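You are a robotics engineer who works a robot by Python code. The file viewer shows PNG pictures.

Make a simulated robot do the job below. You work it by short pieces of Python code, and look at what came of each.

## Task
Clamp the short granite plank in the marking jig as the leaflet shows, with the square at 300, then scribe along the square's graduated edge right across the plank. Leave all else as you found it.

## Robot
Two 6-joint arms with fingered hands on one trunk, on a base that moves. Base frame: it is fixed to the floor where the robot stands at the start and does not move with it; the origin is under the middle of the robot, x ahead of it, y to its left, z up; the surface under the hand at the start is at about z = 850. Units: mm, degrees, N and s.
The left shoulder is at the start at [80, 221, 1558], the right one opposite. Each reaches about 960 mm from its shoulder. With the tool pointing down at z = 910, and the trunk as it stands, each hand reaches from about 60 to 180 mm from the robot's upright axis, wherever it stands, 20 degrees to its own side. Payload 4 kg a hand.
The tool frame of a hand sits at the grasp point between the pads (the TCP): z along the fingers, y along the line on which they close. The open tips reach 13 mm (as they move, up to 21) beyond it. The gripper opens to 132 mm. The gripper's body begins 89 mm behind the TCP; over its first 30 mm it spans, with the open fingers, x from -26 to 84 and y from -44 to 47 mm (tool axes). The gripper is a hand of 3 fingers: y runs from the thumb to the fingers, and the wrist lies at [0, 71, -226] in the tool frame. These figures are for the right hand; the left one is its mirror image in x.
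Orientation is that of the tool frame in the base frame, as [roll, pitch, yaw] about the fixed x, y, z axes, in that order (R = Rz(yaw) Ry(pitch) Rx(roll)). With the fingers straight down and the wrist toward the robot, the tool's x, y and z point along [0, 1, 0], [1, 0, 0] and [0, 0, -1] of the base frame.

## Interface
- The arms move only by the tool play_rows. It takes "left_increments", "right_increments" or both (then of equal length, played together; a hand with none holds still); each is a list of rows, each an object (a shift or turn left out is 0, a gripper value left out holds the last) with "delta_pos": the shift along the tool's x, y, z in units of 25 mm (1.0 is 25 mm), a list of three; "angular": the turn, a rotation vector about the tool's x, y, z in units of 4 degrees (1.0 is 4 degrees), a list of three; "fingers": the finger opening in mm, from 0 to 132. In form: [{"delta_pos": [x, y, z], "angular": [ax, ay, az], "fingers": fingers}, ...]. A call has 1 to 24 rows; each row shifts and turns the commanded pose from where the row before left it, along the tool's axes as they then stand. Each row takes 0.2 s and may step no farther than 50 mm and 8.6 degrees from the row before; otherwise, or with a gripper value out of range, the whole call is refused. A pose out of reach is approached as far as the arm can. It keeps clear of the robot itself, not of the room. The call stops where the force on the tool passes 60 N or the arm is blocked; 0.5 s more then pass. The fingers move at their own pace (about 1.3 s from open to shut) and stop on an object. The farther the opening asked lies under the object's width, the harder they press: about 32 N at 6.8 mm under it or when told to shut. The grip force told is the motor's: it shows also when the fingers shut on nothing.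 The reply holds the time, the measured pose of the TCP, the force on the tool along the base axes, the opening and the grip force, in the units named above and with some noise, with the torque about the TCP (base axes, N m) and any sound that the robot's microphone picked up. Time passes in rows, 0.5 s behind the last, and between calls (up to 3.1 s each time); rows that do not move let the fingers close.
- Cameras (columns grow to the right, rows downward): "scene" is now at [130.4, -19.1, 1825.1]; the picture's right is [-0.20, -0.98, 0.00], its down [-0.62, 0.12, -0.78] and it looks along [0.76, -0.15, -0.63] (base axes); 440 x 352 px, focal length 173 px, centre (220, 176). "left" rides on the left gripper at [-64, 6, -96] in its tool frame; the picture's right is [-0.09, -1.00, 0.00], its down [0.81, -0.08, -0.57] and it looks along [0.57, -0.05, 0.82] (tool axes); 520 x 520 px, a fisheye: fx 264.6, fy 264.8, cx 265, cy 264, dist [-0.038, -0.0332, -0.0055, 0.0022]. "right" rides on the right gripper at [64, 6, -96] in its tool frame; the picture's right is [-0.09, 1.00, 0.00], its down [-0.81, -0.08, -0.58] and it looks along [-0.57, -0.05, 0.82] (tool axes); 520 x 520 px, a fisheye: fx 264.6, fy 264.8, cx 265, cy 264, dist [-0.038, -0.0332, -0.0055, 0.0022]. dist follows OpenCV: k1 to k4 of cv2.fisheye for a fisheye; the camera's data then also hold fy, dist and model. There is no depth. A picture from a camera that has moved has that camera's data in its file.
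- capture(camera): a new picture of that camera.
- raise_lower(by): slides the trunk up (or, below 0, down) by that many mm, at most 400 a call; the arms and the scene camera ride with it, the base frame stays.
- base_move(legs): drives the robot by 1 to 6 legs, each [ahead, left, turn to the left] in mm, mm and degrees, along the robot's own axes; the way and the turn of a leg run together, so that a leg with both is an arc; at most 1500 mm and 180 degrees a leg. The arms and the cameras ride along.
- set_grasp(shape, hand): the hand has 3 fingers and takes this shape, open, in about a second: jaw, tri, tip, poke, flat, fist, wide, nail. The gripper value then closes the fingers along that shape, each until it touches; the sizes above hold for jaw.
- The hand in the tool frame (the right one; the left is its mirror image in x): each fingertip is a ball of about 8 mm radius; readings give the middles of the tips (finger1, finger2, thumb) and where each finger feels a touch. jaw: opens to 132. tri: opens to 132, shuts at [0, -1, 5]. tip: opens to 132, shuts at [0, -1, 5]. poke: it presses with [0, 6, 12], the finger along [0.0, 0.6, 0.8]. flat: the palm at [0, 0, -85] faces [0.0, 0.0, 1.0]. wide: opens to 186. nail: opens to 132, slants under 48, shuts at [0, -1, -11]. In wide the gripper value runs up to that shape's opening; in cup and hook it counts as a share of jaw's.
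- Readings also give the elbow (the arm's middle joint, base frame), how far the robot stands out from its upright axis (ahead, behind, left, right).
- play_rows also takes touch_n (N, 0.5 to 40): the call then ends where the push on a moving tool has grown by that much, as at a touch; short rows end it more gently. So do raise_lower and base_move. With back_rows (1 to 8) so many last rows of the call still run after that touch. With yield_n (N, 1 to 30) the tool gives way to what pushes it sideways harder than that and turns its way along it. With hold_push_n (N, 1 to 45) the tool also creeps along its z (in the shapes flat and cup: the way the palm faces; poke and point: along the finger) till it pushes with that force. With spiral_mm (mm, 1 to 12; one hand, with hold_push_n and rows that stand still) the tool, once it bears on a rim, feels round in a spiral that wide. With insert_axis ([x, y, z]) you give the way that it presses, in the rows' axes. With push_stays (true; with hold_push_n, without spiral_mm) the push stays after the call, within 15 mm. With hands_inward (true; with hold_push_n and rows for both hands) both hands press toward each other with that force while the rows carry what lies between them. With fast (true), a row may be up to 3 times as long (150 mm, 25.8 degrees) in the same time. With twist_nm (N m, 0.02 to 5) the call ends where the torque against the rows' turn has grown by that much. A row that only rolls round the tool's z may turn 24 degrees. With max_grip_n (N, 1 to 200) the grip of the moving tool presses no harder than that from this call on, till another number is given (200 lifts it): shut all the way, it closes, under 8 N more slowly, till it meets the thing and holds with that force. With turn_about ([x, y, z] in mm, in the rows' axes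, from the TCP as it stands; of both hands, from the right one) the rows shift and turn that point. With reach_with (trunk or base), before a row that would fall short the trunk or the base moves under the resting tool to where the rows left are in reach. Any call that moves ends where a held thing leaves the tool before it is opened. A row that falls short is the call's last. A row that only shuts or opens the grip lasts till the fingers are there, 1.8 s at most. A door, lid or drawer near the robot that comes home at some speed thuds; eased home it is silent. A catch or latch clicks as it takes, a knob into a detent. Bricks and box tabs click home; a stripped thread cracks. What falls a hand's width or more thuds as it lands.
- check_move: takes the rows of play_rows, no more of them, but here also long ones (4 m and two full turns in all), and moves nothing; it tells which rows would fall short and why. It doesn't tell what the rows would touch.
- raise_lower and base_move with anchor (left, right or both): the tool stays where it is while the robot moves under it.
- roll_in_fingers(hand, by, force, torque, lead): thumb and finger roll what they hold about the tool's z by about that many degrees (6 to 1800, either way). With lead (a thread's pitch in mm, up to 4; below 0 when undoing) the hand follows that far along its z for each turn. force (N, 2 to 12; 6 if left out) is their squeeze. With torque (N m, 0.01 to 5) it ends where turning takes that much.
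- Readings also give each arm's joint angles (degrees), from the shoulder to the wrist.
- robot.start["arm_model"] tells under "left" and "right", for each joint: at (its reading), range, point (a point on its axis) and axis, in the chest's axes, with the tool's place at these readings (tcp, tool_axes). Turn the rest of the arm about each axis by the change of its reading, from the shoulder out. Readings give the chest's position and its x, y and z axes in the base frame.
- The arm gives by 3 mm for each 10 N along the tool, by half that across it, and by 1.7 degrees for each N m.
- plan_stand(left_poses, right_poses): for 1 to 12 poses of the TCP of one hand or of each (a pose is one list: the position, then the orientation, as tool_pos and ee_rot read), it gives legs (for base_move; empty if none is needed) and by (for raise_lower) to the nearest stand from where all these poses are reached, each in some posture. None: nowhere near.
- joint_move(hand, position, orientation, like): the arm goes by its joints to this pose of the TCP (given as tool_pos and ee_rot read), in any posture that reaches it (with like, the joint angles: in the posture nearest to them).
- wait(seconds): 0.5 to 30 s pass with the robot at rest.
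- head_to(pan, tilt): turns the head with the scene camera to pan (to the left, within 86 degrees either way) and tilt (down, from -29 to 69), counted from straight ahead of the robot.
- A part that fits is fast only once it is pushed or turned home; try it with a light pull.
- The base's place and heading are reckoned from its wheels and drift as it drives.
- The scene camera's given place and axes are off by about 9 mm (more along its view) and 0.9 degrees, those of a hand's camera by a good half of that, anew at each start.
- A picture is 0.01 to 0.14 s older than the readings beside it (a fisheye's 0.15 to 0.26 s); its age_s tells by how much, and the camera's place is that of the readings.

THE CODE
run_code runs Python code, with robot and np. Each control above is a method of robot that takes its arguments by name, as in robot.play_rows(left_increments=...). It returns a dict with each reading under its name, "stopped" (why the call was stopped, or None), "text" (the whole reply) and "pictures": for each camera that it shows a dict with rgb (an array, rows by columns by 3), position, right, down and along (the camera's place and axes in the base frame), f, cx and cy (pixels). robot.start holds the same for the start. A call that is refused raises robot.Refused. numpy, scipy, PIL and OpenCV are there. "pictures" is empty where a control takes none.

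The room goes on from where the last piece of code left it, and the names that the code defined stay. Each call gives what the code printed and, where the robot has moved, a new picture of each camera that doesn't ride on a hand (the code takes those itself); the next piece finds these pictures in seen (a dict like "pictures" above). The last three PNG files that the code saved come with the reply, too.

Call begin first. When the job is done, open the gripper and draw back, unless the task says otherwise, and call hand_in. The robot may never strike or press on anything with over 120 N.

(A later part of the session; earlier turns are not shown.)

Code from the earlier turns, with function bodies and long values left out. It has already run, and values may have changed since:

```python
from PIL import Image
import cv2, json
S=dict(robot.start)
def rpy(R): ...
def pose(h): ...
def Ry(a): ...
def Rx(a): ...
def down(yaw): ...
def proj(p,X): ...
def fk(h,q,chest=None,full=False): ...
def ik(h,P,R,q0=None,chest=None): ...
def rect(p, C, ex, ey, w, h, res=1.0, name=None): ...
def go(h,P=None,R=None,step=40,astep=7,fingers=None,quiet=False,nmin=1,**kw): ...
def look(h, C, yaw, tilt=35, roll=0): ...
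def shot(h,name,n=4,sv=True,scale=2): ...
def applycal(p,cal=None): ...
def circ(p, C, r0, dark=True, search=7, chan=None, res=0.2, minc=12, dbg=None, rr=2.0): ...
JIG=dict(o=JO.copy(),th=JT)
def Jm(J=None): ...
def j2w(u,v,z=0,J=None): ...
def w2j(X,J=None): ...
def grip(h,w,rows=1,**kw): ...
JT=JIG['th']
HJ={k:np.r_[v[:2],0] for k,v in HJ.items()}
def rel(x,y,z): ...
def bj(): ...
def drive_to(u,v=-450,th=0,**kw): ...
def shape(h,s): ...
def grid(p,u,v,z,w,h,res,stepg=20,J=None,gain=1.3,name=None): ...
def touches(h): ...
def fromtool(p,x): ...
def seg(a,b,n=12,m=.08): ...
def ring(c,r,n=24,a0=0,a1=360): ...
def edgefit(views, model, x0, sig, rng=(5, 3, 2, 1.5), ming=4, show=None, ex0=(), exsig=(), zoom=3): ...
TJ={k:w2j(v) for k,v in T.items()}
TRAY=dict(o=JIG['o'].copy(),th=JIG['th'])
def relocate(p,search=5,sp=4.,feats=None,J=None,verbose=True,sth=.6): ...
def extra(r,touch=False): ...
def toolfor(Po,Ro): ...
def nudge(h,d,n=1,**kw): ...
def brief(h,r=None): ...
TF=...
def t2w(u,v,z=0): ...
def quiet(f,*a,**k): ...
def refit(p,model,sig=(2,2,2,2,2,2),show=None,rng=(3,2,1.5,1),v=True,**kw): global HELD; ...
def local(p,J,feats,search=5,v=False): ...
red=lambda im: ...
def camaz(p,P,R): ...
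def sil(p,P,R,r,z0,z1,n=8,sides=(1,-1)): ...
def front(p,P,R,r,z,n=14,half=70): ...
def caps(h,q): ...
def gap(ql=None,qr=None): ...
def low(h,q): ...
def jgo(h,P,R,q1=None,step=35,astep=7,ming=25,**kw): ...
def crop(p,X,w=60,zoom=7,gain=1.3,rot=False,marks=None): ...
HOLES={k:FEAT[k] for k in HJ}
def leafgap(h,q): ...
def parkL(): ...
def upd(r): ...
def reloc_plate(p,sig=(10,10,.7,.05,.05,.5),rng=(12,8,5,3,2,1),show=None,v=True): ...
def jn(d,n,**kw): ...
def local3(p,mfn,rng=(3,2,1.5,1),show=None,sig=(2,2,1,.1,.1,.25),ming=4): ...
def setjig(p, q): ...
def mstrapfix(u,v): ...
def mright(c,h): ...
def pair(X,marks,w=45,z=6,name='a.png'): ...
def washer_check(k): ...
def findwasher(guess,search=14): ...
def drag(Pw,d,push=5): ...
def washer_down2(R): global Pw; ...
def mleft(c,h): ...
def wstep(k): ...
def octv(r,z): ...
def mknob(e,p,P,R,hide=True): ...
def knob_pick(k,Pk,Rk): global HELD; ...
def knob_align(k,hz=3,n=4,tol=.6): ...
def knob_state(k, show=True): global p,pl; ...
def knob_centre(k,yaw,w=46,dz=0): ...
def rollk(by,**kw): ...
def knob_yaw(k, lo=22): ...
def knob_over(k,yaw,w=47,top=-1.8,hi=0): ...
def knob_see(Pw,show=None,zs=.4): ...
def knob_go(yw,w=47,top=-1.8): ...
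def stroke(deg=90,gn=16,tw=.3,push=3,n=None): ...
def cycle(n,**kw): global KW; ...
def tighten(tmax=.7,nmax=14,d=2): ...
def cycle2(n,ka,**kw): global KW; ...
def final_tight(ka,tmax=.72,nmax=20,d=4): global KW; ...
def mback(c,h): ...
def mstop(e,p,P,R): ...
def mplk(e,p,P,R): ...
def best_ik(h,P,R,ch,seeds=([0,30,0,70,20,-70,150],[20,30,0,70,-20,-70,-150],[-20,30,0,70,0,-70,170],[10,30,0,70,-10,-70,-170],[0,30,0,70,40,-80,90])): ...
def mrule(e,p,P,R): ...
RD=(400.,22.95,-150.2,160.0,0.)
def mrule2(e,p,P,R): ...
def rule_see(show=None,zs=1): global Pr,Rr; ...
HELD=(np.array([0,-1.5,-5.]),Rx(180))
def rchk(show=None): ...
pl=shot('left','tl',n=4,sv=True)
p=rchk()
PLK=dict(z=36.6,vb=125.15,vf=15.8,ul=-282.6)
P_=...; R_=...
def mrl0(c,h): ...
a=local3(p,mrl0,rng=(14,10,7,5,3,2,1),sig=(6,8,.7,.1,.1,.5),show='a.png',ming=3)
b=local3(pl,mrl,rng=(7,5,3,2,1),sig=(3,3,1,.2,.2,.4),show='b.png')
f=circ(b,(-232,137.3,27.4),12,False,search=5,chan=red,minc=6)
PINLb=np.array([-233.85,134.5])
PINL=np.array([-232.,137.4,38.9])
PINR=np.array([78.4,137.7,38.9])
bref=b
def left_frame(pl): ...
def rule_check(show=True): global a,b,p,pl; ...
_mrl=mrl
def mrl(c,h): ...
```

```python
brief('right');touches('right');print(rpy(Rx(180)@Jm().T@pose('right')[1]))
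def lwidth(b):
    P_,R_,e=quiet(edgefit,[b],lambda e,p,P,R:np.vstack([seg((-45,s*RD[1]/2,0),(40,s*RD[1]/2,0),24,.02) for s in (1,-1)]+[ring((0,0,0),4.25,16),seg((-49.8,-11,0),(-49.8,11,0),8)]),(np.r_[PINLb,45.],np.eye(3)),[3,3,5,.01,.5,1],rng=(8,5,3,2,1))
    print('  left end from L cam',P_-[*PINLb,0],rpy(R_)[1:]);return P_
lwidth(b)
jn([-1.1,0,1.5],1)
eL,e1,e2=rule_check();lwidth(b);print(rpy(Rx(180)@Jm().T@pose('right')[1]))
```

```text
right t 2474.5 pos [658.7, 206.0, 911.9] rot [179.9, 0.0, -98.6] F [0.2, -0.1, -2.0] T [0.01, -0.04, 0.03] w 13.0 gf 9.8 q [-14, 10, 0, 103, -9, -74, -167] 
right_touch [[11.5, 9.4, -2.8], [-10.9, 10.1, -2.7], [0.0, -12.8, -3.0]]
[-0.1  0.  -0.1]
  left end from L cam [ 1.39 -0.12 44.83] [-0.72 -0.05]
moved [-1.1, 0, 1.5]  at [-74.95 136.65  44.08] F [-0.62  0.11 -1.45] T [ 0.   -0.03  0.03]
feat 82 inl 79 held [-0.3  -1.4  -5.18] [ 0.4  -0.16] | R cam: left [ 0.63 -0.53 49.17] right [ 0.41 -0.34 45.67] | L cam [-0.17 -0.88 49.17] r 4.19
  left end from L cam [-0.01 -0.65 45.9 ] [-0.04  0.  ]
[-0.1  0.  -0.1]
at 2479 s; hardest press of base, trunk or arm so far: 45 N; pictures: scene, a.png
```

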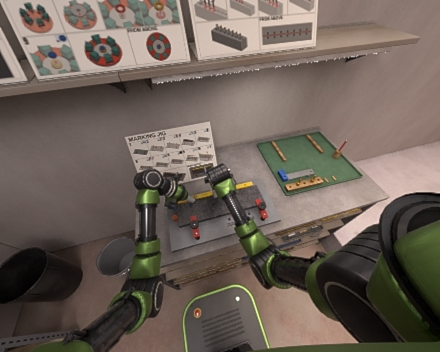

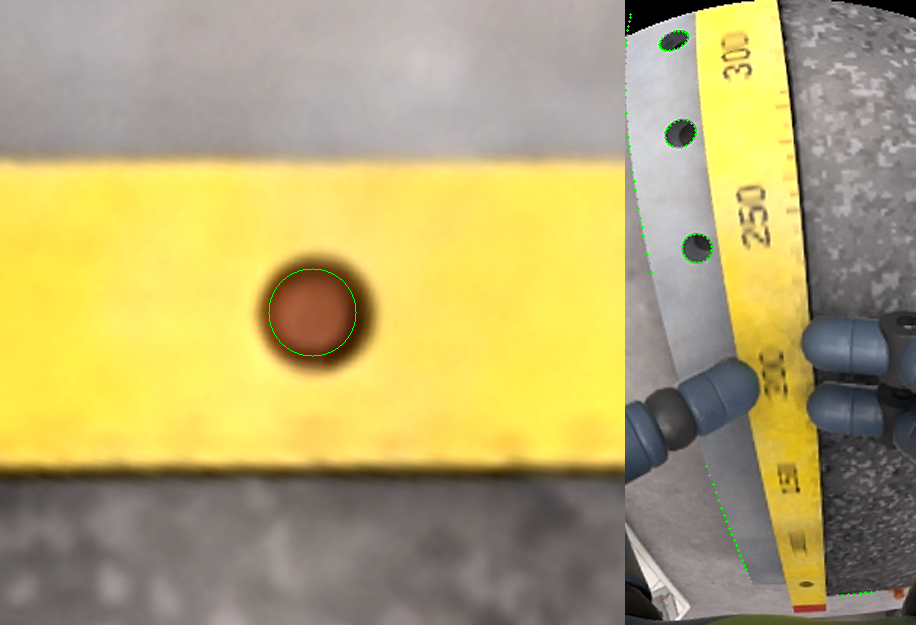

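```python
jn([0,.4,-4],4,touch_n=1.5)
eL,e1,e2=rule_check();lwidth(b);touches('right')
```

```text
moved [0, 0.4, -4]  at [-76.22 138.33  38.38] F [ 0.24  0.09 -0.45] T [-0.01 -0.03 -0.02]
feat 78 inl 61 held [-0.43 -1.44 -5.15] [-0.49 -0.13] | R cam: left [ 5.32  8.66 37.82] right [ 5.08 10.73 33.93] | L cam None 
  left end from L cam [-0.42 -0.77 39.34] [-0.49  0.06]
right_touch [[11.9, 10.0, -3.2], [-11.1, 10.4, -2.8], [0.2, -13.0, -1.5]]
at 2483 s; hardest press of base, trunk or arm so far: 45 N; pictures: scene, a.png
```

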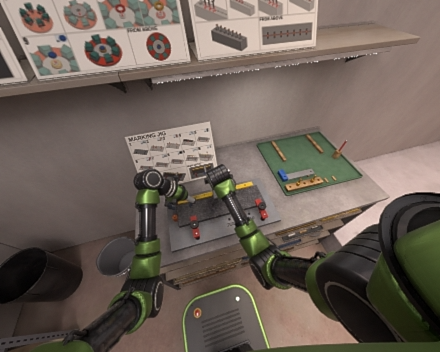

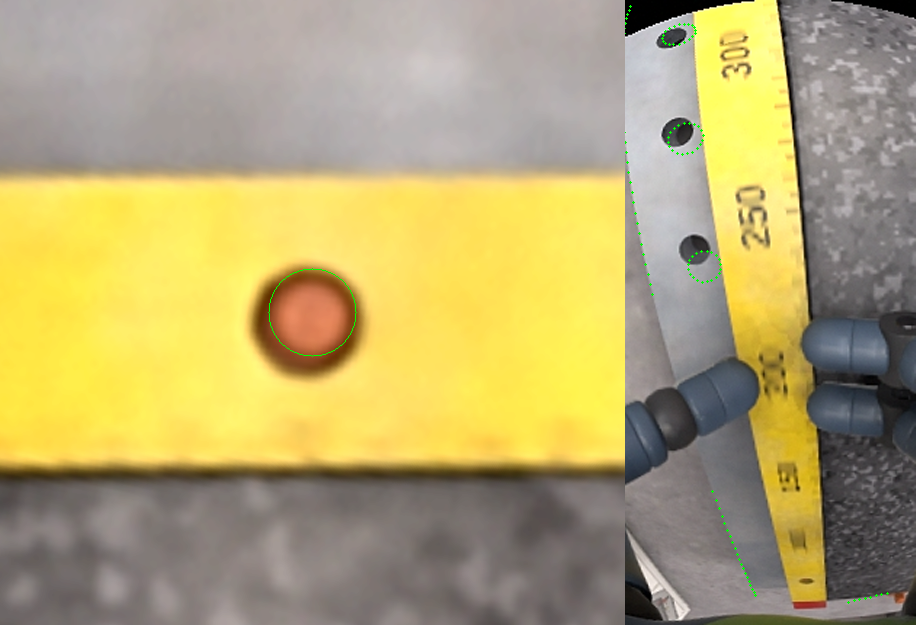

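```python
def relocal(p):
    a=local3(p,lambda c,h:np.vstack([seg((-60,189.9,0),(90,189.9,0),36,.02),seg((-330,189.9,0),(-170,189.9,0),20,.02),seg((-80,PLK['vf'],PLK['z']),(0,PLK['vf'],PLK['z']),14)]),rng=(8,5,3,2),sig=(.1,3,1,.1,.1,.3));setjig(p,a)
    relocate(p,8,4,{k:HOLES[k] for k in ('B250','B300')},verbose=False)
    a=local3(p,mrl,rng=(3,2,1),sig=(2,2,1,.1,.1,.3));setjig(p,a);return a
JIG['o'][2]=872.5
a=relocal(p);print(a['nfeat'],a['tool'][0],rpy(Rx(180)@a['tool'][1]),JIG)
eL,e1,e2=rule_check();lwidth(b);brief('right')
```

```text
104 inl 102 [-81.37 135.79  38.25] [-0.18 -0.25 -0.27] {'o': array([513.18, 145.65, 871.65]), 'th': np.float64(-8.872147790539032)}
feat 104 inl 101 held [-0.34 -1.44 -5.16] [-0.47 -0.13] | R cam: left [ 0.07 -0.41 42.78] right [-0.14 -0.02 44.23] | L cam [-0.54 -0.93 42.78] r 4.26
  left end from L cam [-0.39 -0.67 39.43] [-0.46  0.07]
right t 2485.9 pos [659.9, 205.1, 909.9] rot [179.9, 0.0, -98.6] F [0.9, -0.3, -0.6] T [0.0, 0.0, -0.02] w 13.0 gf 10.0 q [-14, 10, 0, 103, -9, -74, -167]
at 2486 s; hardest press of base, trunk or arm so far: 45 N; pictures: scene, a.png
```

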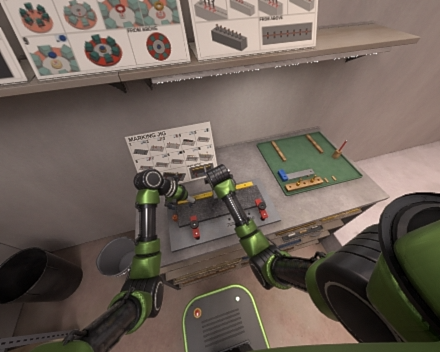

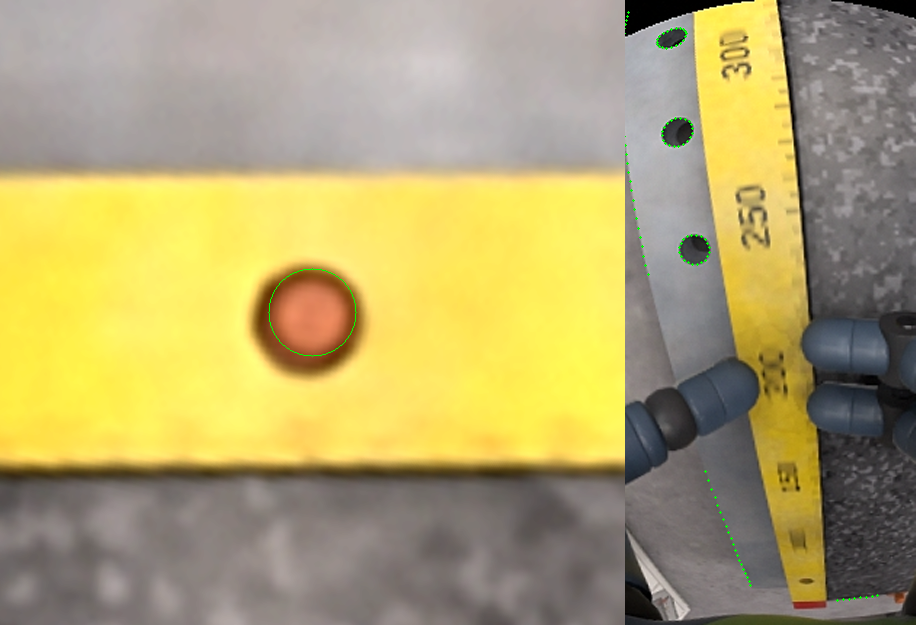

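```python
jn([.7,.7,0],1)
eL,e1,e2=rule_check();lwidth(b);brief('right')
```

```text
moved [0.7, 0.7, 0]  at [-80.9  136.02  38.35] F [-0.14 -0.38 -1.85] T [0.01 0.01 0.03]
feat 106 inl 105 held [ 0.03 -1.43 -5.14] [-0.14 -0.11] | R cam: left [ 1.69  0.59 43.2 ] right [ 1.49  1.07 42.63] | L cam [ 0.58  0.11 43.2 ] r 4.25
  left end from L cam [ 0.77  0.44 39.79] [-0.53  0.03]
right t 2490.3 pos [660.0, 204.6, 910.0] rot [179.9, 0.0, -98.6] F [-0.7, 0.2, -0.9] T [-0.04, 0.01, -0.05] w 13.0 gf 10.0 q [-14, 10, 0, 103, -9, -74, -167]
at 2490 s; hardest press of base, trunk or arm so far: 45 N; pictures: scene, a.png
```

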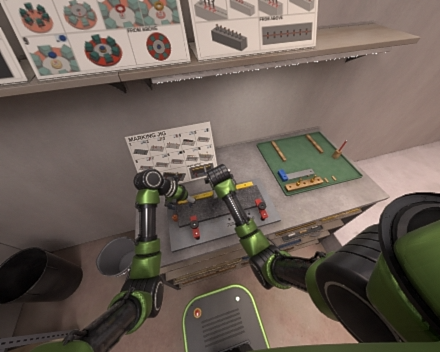

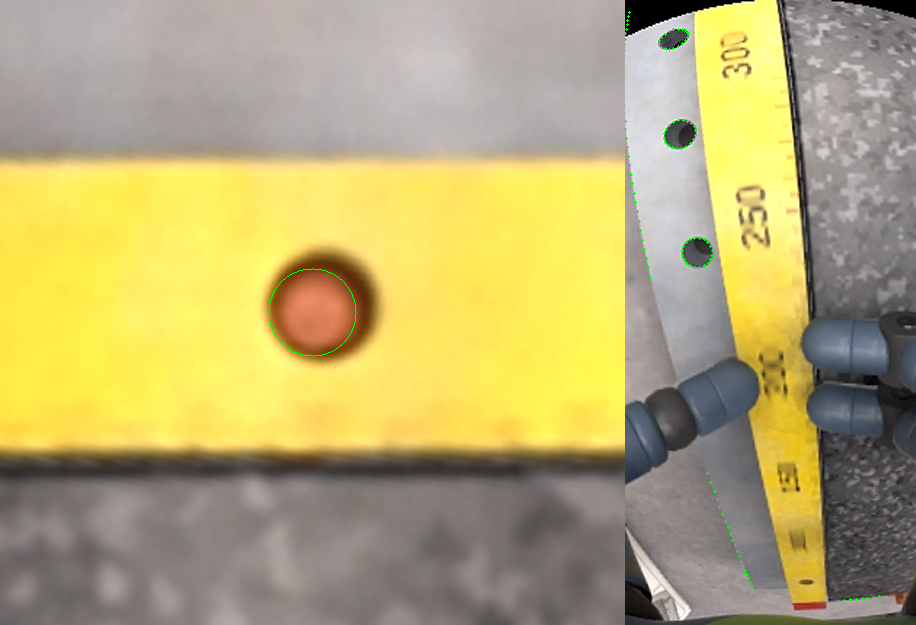

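```python
jn([-.2,-.2,-3],4,touch_n=2)
eL,e1,e2=rule_check();lwidth(b);brief('right');print(a['tool'][0])
```

```text
moved [-0.2, -0.2, -3]  at [-81.95 136.92  35.85] F [ 0.14 -0.23 -1.5 ] T [ 0.    0.01 -0.02]
feat 101 inl 100 held [-0.38 -1.47 -5.01] [-0.25 -0.12] | R cam: left [-0.    1.86 39.65] right [-0.2   2.26 39.76] | L cam [-0.45  1.15 39.65] r 4.39
  left end from L cam [-0.44  1.41 36.94] [-0.74  0.03]
right t 2495.0 pos [661.1, 205.5, 907.5] rot [179.9, 0.0, -98.6] F [0.4, 1.1, -1.8] T [0.0, -0.04, -0.03] w 13.0 gf 10.2 q [-14, 11, 0, 102, -9, -74, -167] 
[-81.43 138.1   34.7 ]
at 2495 s; hardest press of base, trunk or arm so far: 45 N; pictures: scene, a.png
```

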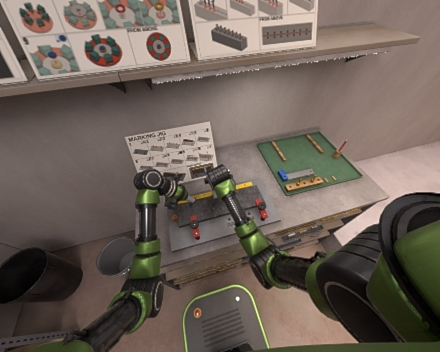

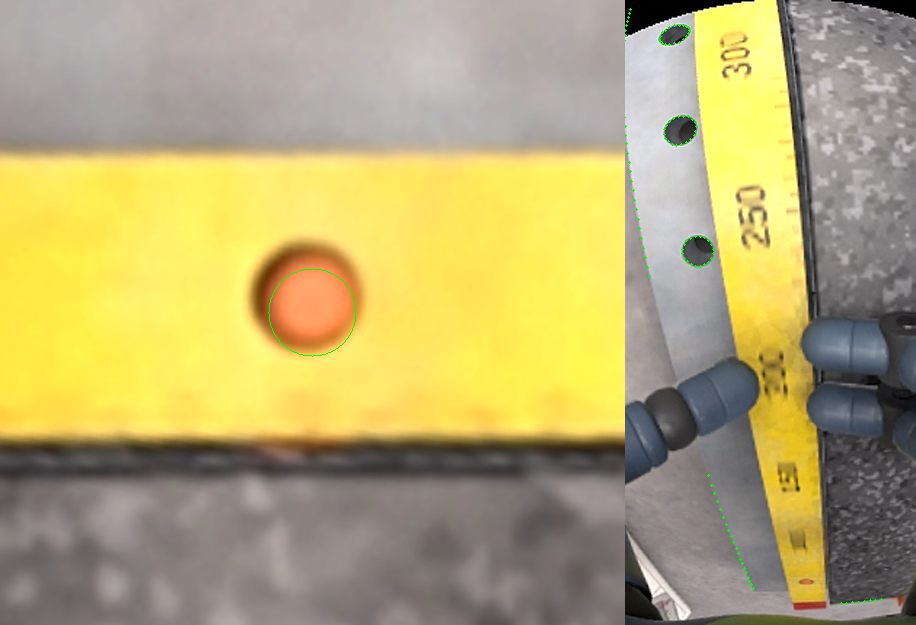

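```python
jn([.3,-1.2,0],1)
jn([0,0,-2],3,touch_n=1.5)
eL,e1,e2=rule_check();lwidth(b)
grip('right',24,quiet=True);grip('right',34,quiet=True)
nudge('right',[0,0,30],6,touch_n=4)
p=shot('right','t',n=2);pl=shot('left','tl',n=3);b=left_frame(pl);lwidth(b)
```

```text
moved [0.3, -1.2, 0]  at [-80.05 136.41  34.75] F [-0.09 -0.06 -1.15] T [-0.   -0.   -0.01]
moved [0, 0, -2]  at [-81.53 136.17  32.75] F [ 0.49  0.43 -0.3 ] T [-0.02  0.02 -0.01]
feat 97 inl 95 held [-0.25 -1.47 -5.51] [-0.41 -0.11] | R cam: left [ 0.18 -0.5  37.98] right [-0.03  0.19 38.63] | L cam [-0.4  -0.72 37.98] r 4.45
  left end from L cam [-0.54 -0.55 34.52] [-0.72  0.05]
right t 2504.6 pos [659.7, 204.7, 933.8] rot [-180.0, 0.0, -98.5] F [-0.3, 0.5, 1.1] T [0.0, 0.02, -0.01] w 33.3 gf 0.0 q [-14, 12, 0, 105, -9, -78, -168] 
  left end from L cam [-0.57 -0.64 31.81] [-1.    0.07]
at 2507 s; hardest press of base, trunk or arm so far: 45 N; pictures: scene, a.png, t.png, tl.png
```

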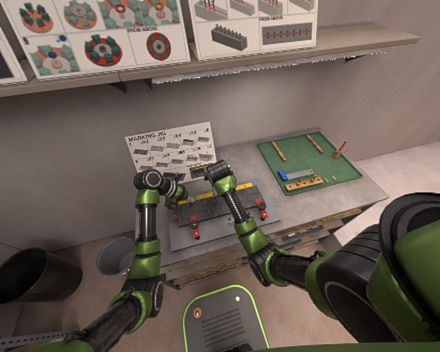

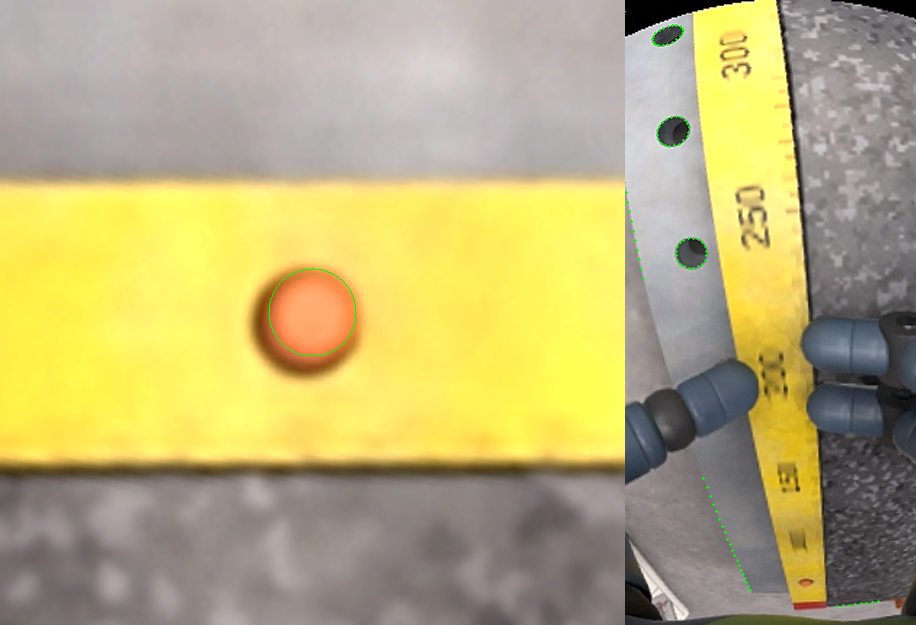

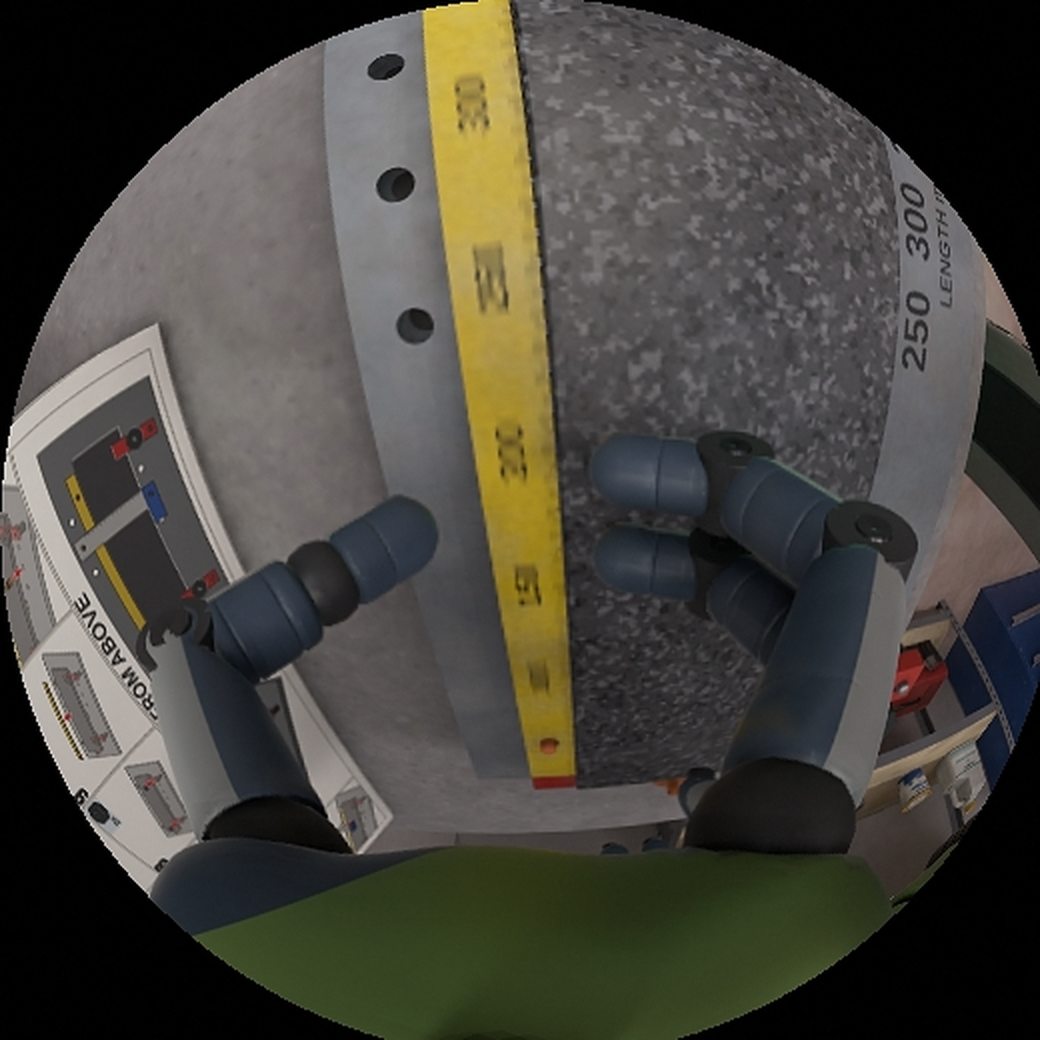

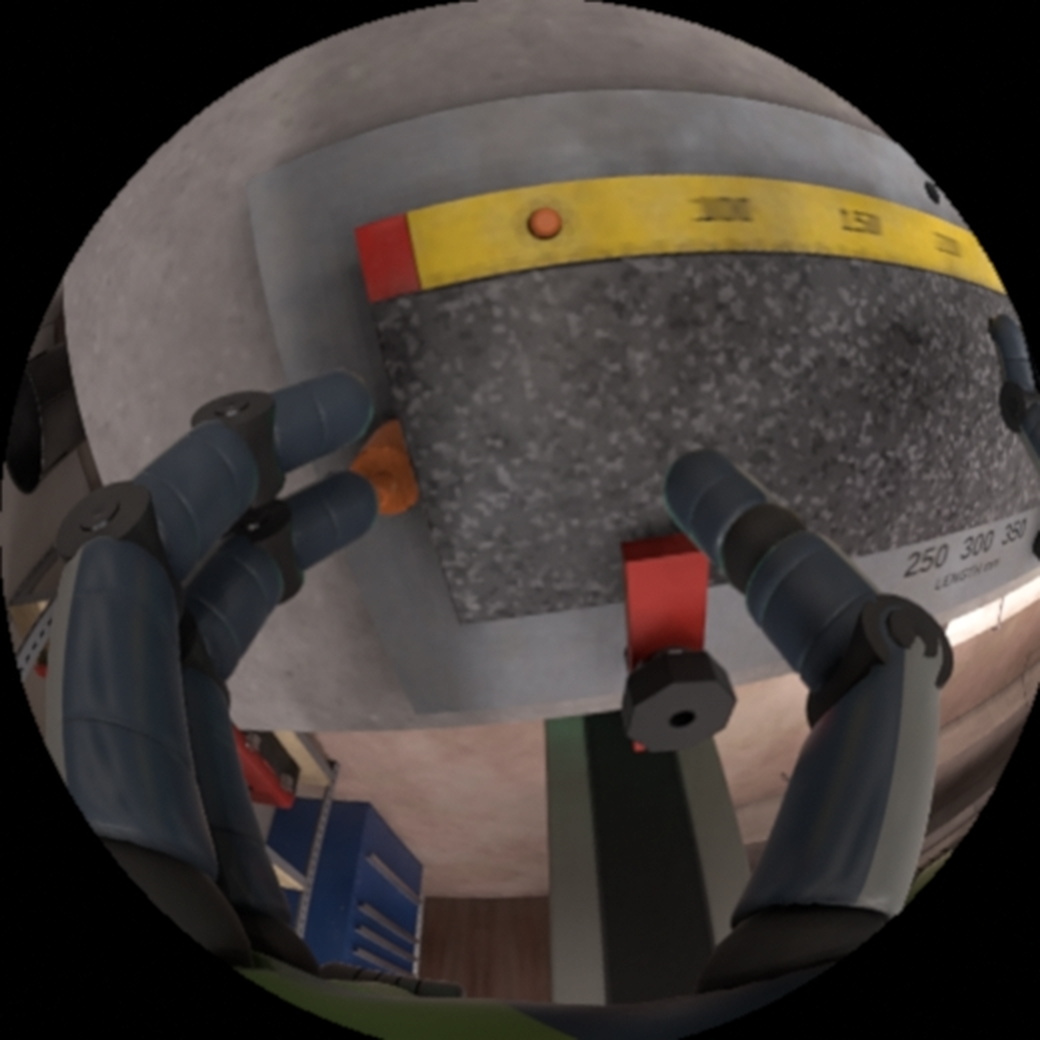

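```python
P,R=look('left',j2w(-250,139,250),JT+168,18);go('left',P,R,step=15,astep=4,quiet=True);grip('left',132,quiet=True) if False else None
parkL()
go('right',j2w(20,137,85),down(JT-90),step=20,quiet=False)
p=shot('right','t',n=3);a=local3(p,mback,rng=(6,4,3,2,1));setjig(p,a);print(a['nfeat'])
def mrule3(e,p,P,R):
    L,W,xl,xr,yh=RD
    return np.vstack([seg((130,W/2,0),(200,W/2,0),30,.02),seg((-200,W/2,0),(60,W/2,0),50,.02),seg((130,-W/2,0),(200,-W/2,0),30,.02),seg((-200,-W/2,0),(60,-W/2,0),50,.02),seg((200,-W/2,0),(200,W/2,0),8),seg((-185,-W/2,0),(-185,W/2,0),6)])
P_,R_,_=edgefit([a],mrule3,(np.array([-82,137.3,33]),np.eye(3)),[2,2,3,.01,1,1],rng=(4,3,2,1));print(P_,rpy(R_))
Image.fromarray(crop(a,np.array([78,137.5,34]),50,8)).save('a.png')
```

```text
park low 976 leaf 167
right t 2514.0 pos [654.6, 164.3, 941.6] rot [-180.0, 0.1, -98.5] F [0.4, 0.2, -0.2] T [0.0, 0.01, 0.0] w 33.3 gf 0.0 q [-8, 11, 0, 108, -5, -79, -173] 
   > right hand out of reach, approached as far as the arm can: row 3 (row 3: joint 6 at its end (1 is at the shoulder); short by 10.0 mm and 1.0 degrees)
Traceback (most recent call last):
  File "code215", line 3, in <module>
    go('right',j2w(20,137,85),down(JT-90),step=20,quiet=False)
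    ~~^^^^^^^^^^^^^^^^^^^^^^^^^^^^^^^^^^^^^^^^^^^^^^^^^^^^^^^^
  File "code5", line 9, in go
    if 'out of reach' in r['text']: raise RuntimeError('short')
                                    ^^^^^^^^^^^^^^^^^^^^^^^^^^^
RuntimeError: short
at 2514 s; hardest press of base, trunk or arm so far: 45 N; pictures: scene
```

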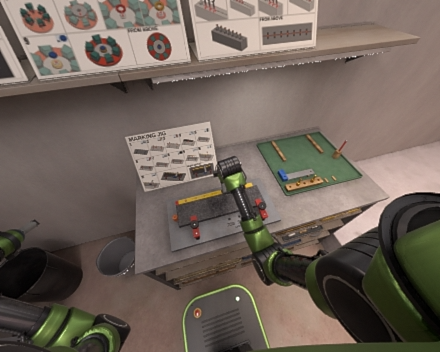

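```python
go('right',j2w(-70,130,140),down(JT-88),step=20,quiet=True)
drive_to(60,-445)
P,R=j2w(70,110,125),down(JT)@Ry(12);q1,e=ik('right',P,R,[-20,15,0,95,30,-85,115]);print(q1,e)
q0=np.array(S['right_joint angles'])
for t in np.linspace(0,1,9):
    q=q0+(q1-q0)*t;P_,R_=fk('right',q);print(np.round(w2j(P_)),round(low('right',q)),round(leafgap('right',q)),round(gap(qr=q)),'top',round(max([0]+[max(a[2],b[2])+r for a,b,r in caps('right',q) if max(a[0],b[0])>640])))
```

```text
base [ 68.  157.6  -8.5] stop None
[-17.11  17.     0.   107.69  35.23 -98.67 116.06] 1.7010257615156176e-12
[181. 123. 147.] 991 259 310 top 1116
[104. 121. 155.] 1004 222 310 top 1112
[ 46. 139. 185.] 1031 196 310 top 1111
[ 20. 170. 218.] 1042 179 310 top 1171
[ 24. 203. 233.] 1041 166 310 top 1191
[ 47. 221. 223.] 1039 155 310 top 1178
[ 70. 212. 190.] 1031 160 309 top 1199
[ 80. 173. 151.] 1001 175 309 top 1192
[ 70. 110. 125.] 970 203 309 top 1178
at 2518 s; hardest press of base, trunk or arm so far: 45 N; pictures: scene
```

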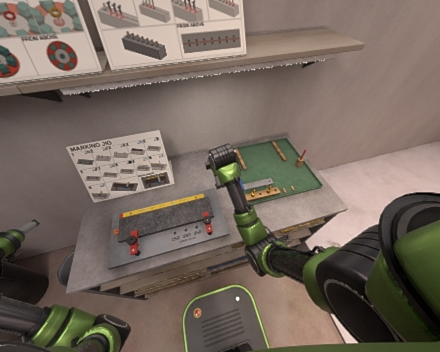

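```python
jgo('right',P,R,q1,astep=8,quiet=True)
shape('right','jaw');grip('right',80,max_grip_n=200,quiet=True)
go('right',j2w(40,75,100),down(JT)@Ry(4),step=20,quiet=True)
p=shot('right','t',n=3);reloc_plate(p);a=local3(p,mback,rng=(4,3,2,1));setjig(p,a);print(a['nfeat'],JIG)
def mrule3(e,p,P,R):
    L,W,xl,xr,yh=RD
    return np.vstack([seg((-100,W/2,0),(200,W/2,0),70,.02),seg((200,-W/2,0),(200,W/2,0),10)])
f=circ(a,(78.4,137.7,39.5),3.6,False,search=2,chan=lambda im:im[...,0]-im[...,1],minc=4,rr=1);print(f)
im=grid(a,60,137,33,180,70,.15,10,J=dict(o=np.zeros(3),th=90),name='a.png')
```

```text
fit n 145 inl 125 x [-7.07  1.84 13.36 -4.01  0.06  0.27] sd [0.12 0.11 0.08 0.09 0.04 0.03]
98 inl 98 {'o': array([515.6 , 152.65, 872.92]), 'th': np.float64(-8.638649288450182)}
(array([ 77.61, 137.54,  39.5 ]), np.float64(3.7862535951322247), np.float64(0.12446080192065084), np.float64(1.0))
at 2532 s; hardest press of base, trunk or arm so far: 45 N; pictures: scene, t.png, a.png
```

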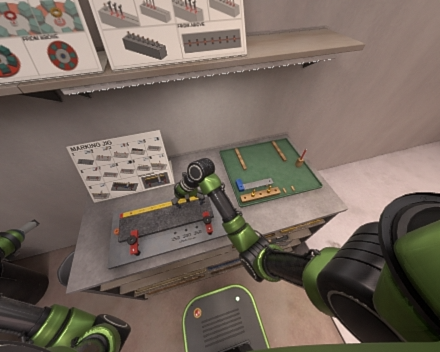

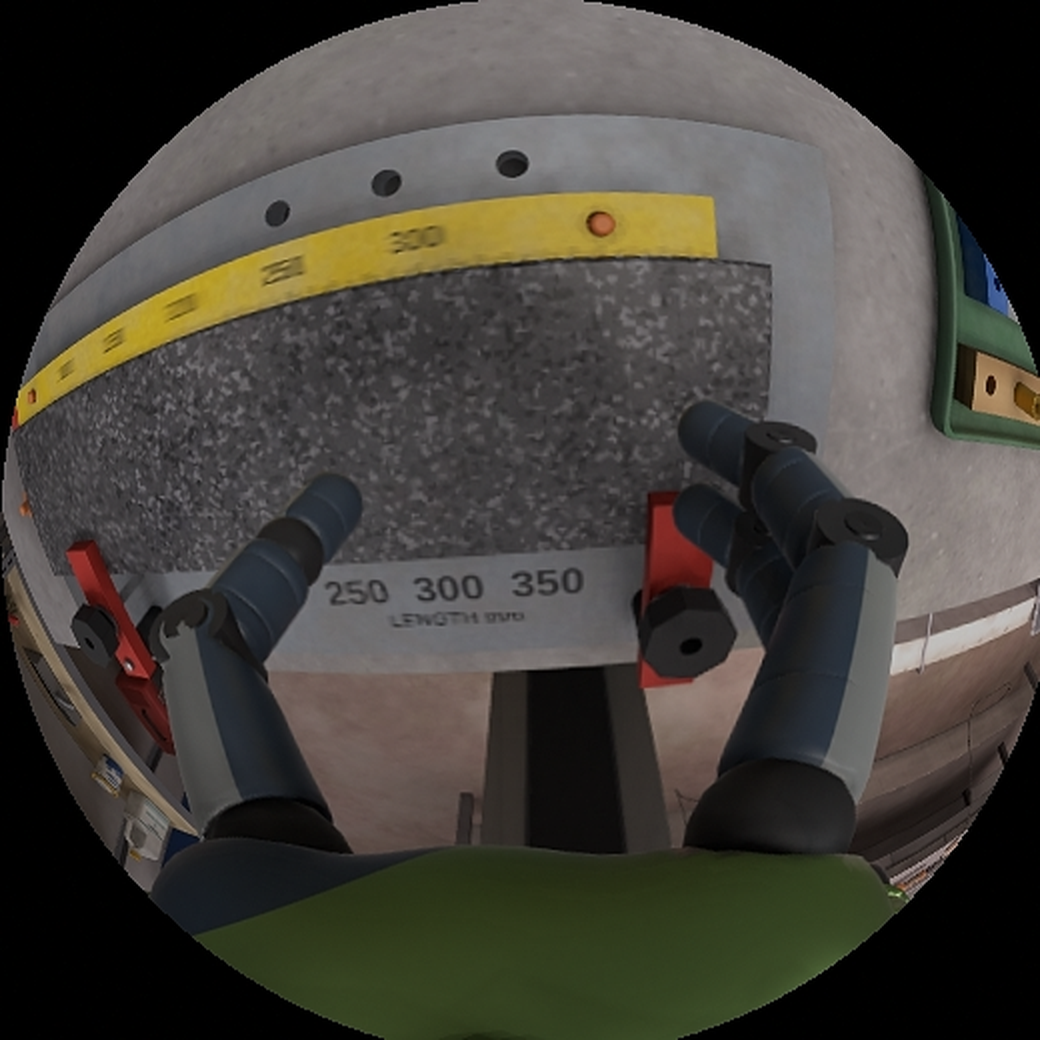

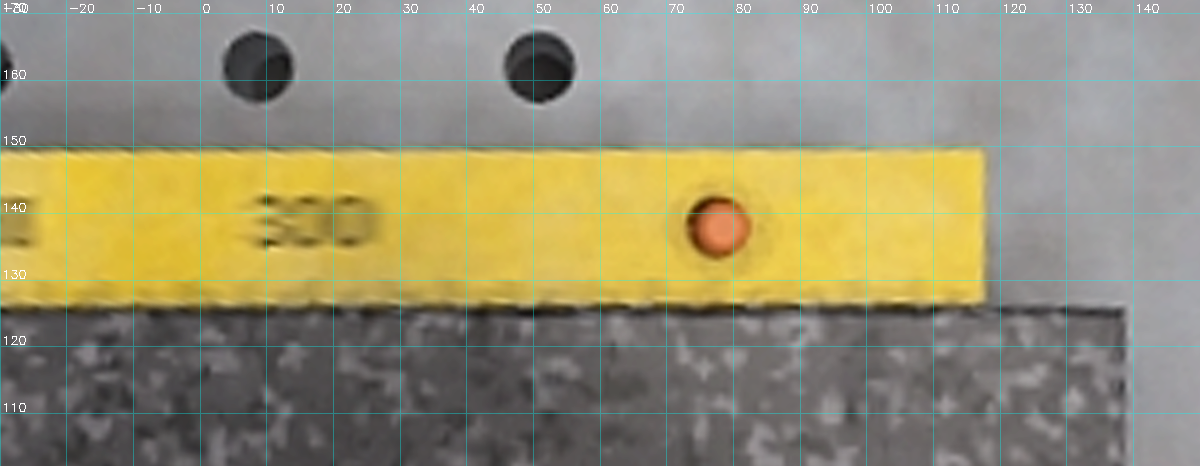

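```python
go('right',j2w(60,60,135),down(JT)@Ry(15),step=20,quiet=True)
ims=[]
for s in ('tri','tip','jaw'):
    shape('right',s)
    for w in (10,0):
        grip('right',w,quiet=True);T_=[]
        for i in range(3): upd(robot.wait(seconds=.5));T_.append(S['right_fingertips'])
        print(s,w,S['right_grip_width'],S['right_grip_force'],np.mean(T_,0).round(1).tolist())
    p=shot('right','g'+s+'0',n=2,sv=False);ims.append(cv2.resize(np.clip(p['rgb'][170:340,150:380]*1.5,0,255).astype(np.uint8),None,fx=2,fy=2,interpolation=cv2.INTER_CUBIC))
Image.fromarray(np.hstack(ims)).save('a.png')
```

```text
tri 10 9.0 0.2 [[13.1, 12.5, 4.6], [-11.8, 13.3, 5.4], [-0.1, -14.1, 4.6]]
tri 0 0.0 32.3 [[11.9, -0.3, 1.7], [-12.5, -1.1, 3.2], [-0.2, 2.6, -1.4]]
tip 10 9.9 0.2 [[11.6, 12.7, 4.9], [-12.7, 12.7, 4.8], [0.1, -14.0, 4.5]]
tip 0 0.0 32.2 [[11.3, 0.2, 2.4], [-12.9, -0.3, 2.4], [0.5, 2.6, 0.2]]
jaw 10 11.0 0.1 [[12.8, 12.6, 5.2], [-11.5, 12.2, 5.4], [0.0, -13.7, 3.7]]
jaw 0 0.1 31.8 [[12.7, -0.2, 1.4], [-11.7, 0.4, 1.9], [0.0, 2.3, -1.0]]
at 2559 s; hardest press of base, trunk or arm so far: 45 N; pictures: scene, a.png
```

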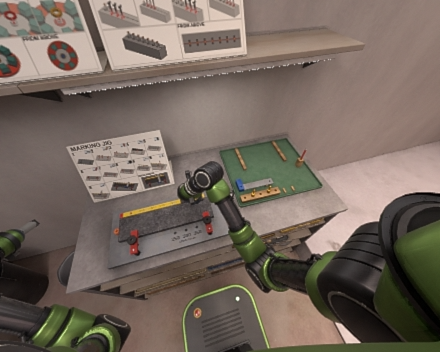

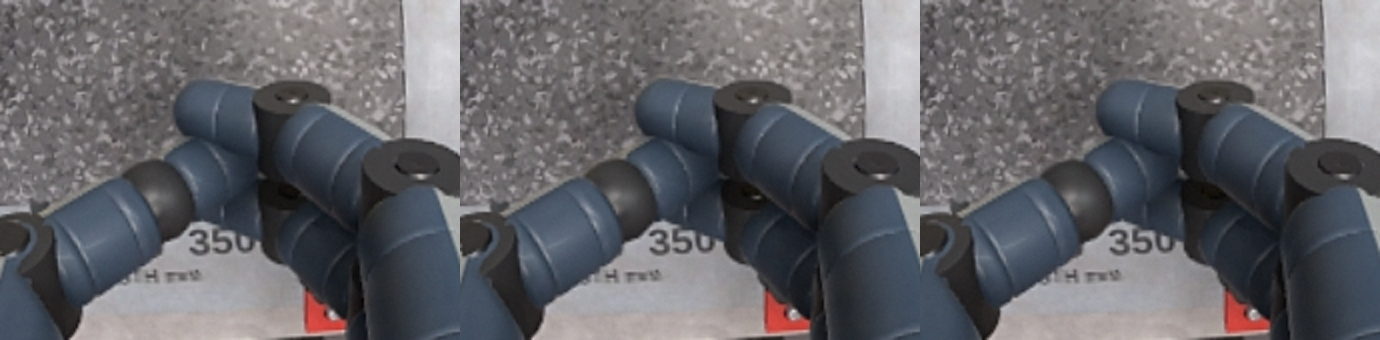

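```python
grip('right',38,quiet=True)
r=upd(robot.raise_lower(by=float(1460-S['chest position'][2]),anchor='both'));extra(r)
jgo('right',rel(530,-150,1030),down(JT)@Ry(20),quiet=True);drive_to(300)
TF={k:v for k,v in TF.items() if k in('sqS','sqB')}
for k in ('o1','o2','o3'): TF[k]=(np.r_[TJ[k][:2],4.8],6.15,True)
jgo('right',t2w(385,60,120),down(JT)@Ry(12),quiet=True)
p=shot('right','br0',n=3);relocate(p,12,10,TF,TRAY);relocate(p,3,3,TF,TRAY);print(bj())
for k in ('o1','o2','o3'): f=circ(p,t2w(*TF[k][0]),6.15,True,search=3);print(k,f and (w2j(f[0],TRAY),f[1:]))
```

```text
base [ 23.6 -62.1  -8.5] stop None
reloc ['sqS', 'sqB', 'o1', 'o2', 'o3'] [-0.2   3.77 -0.83 -0.14] rms 0.14 {'o': array([514.09, 152.81, 872.93]), 'th': np.float64(-8.685856512901145)}
reloc ['sqS', 'sqB', 'o1', 'o2', 'o3'] [-0.  0. -0. -0.] rms 0.14 {'o': array([514.11, 152.81, 872.93]), 'th': np.float64(-8.689262421089031)}
(array([ 286.02, -454.19]), np.float64(0.13864928845018198))
o1 (array([312.64,  85.73,   4.8 ]), (np.float64(6.347017207503973), np.float64(0.17366381117526097), np.float64(1.0)))
o2 (array([398.11,  83.93,   4.8 ]), (np.float64(6.365899771859909), np.float64(0.18792773742395497), np.float64(1.0)))
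o3 (array([483.77,  82.28,   4.8 ]), (np.float64(6.369641229008316), np.float64(0.12798211912598448), np.float64(1.0)))
at 2569 s; hardest press of base, trunk or arm so far: 45 N; pictures: scene, br0.png
```

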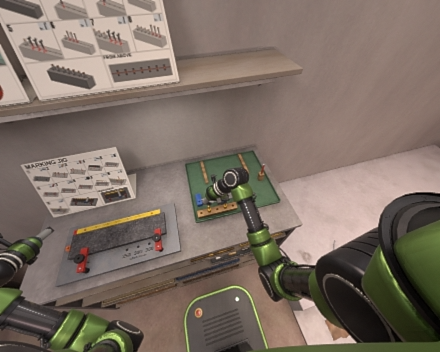

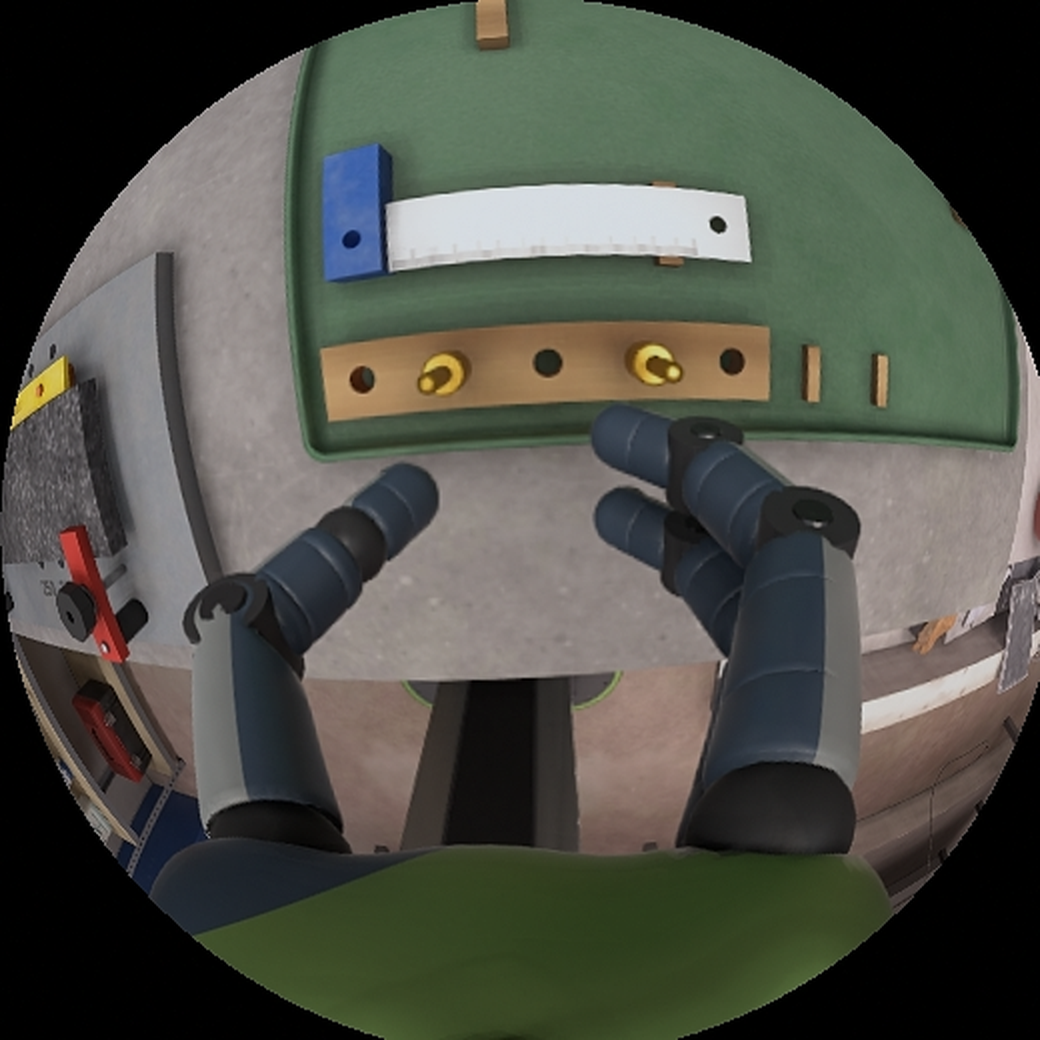

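```python
for k in ('o1','o2','o3'): TF[k]=(TF[k][0],6.35,True)
BRD=(8.25,22.,3.8,31.)
HS=18.3
def mbrass(e,p,P,R):
    r,H,rt,hp=e if len(e) else BRD
    az,d=camaz(p,P,R)
    if p['hand']=='right':
        return np.vstack([front(p,P,R,r-.1,0,14,85),sil(p,P,R,r,-2,-H+1,8),front(p,P,R,r,-H,10,65),sil(p,P,R,rt,6,hp-2,12),ring((0,0,hp),rt-.4,6,az+125,az+235)])
    return np.vstack([sil(p,P,R,r,-1,-H+1,10),sil(p,P,R,6,-H-3,-H-HS+1.5,10),sil(p,P,R,rt,3,hp-1.5,12),front(p,P,R,r,-H,8,60),front(p,P,R,5.5,-H-HS,6,45),ring((0,0,hp),rt-.6,4,az+150,az+210)])
C=t2w(*TJ['b1']);R=down(JT)
go('right',C+[0,0,50],R@Ry(4),step=15,quiet=True);pa=shot('right','br1',n=3,sv=False);relocate(pa,4,3,TF,TRAY,verbose=False);a1=local(pa,TRAY,TF,search=3)
go('right',C+[0,0,14],R,step=6,touch_n=3);pb=shot('right','br2',n=3,sv=True);relocate(pb,4,3,TF,TRAY,verbose=False);a2=local(pb,TRAY,TF,search=3);print(a1['nfeat'],a2['nfeat'])
P_,R_,e=edgefit([a1,a2],mbrass,(np.array(TJ['b1']),np.eye(3)),[1,1,1,1.5,1.5,.01],ex0=BRD,exsig=(.5,2,.5,3),rng=(4,3,2,1),show='a.png',zoom=6);print(P_,R_[:2,2]*57.3,e)
```

```text
right t 2573.5 pos [541.6, -210.5, 914.0] rot [179.9, 0.0, -8.7] F [0.5, -0.1, -0.5] T [-0.01, 0.01, -0.02] w 37.2 gf 0.1 q [-10, 12, 0, 92, 39, -94, 106] 
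4 4
fit n 131 inl 109 x [-0.08  0.56  3.34 -2.64  0.45  0.    8.89 26.76  3.72 31.92] sd [0.04 0.22 0.48 0.4  0.09 0.01 0.06 0.76 0.03 0.38]
[355.32  85.66  30.24] [0.45 2.64] [ 8.89 26.76  3.72 31.92]
at 2575 s; hardest press of base, trunk or arm so far: 45 N; pictures: scene, br2.png, a.png
```

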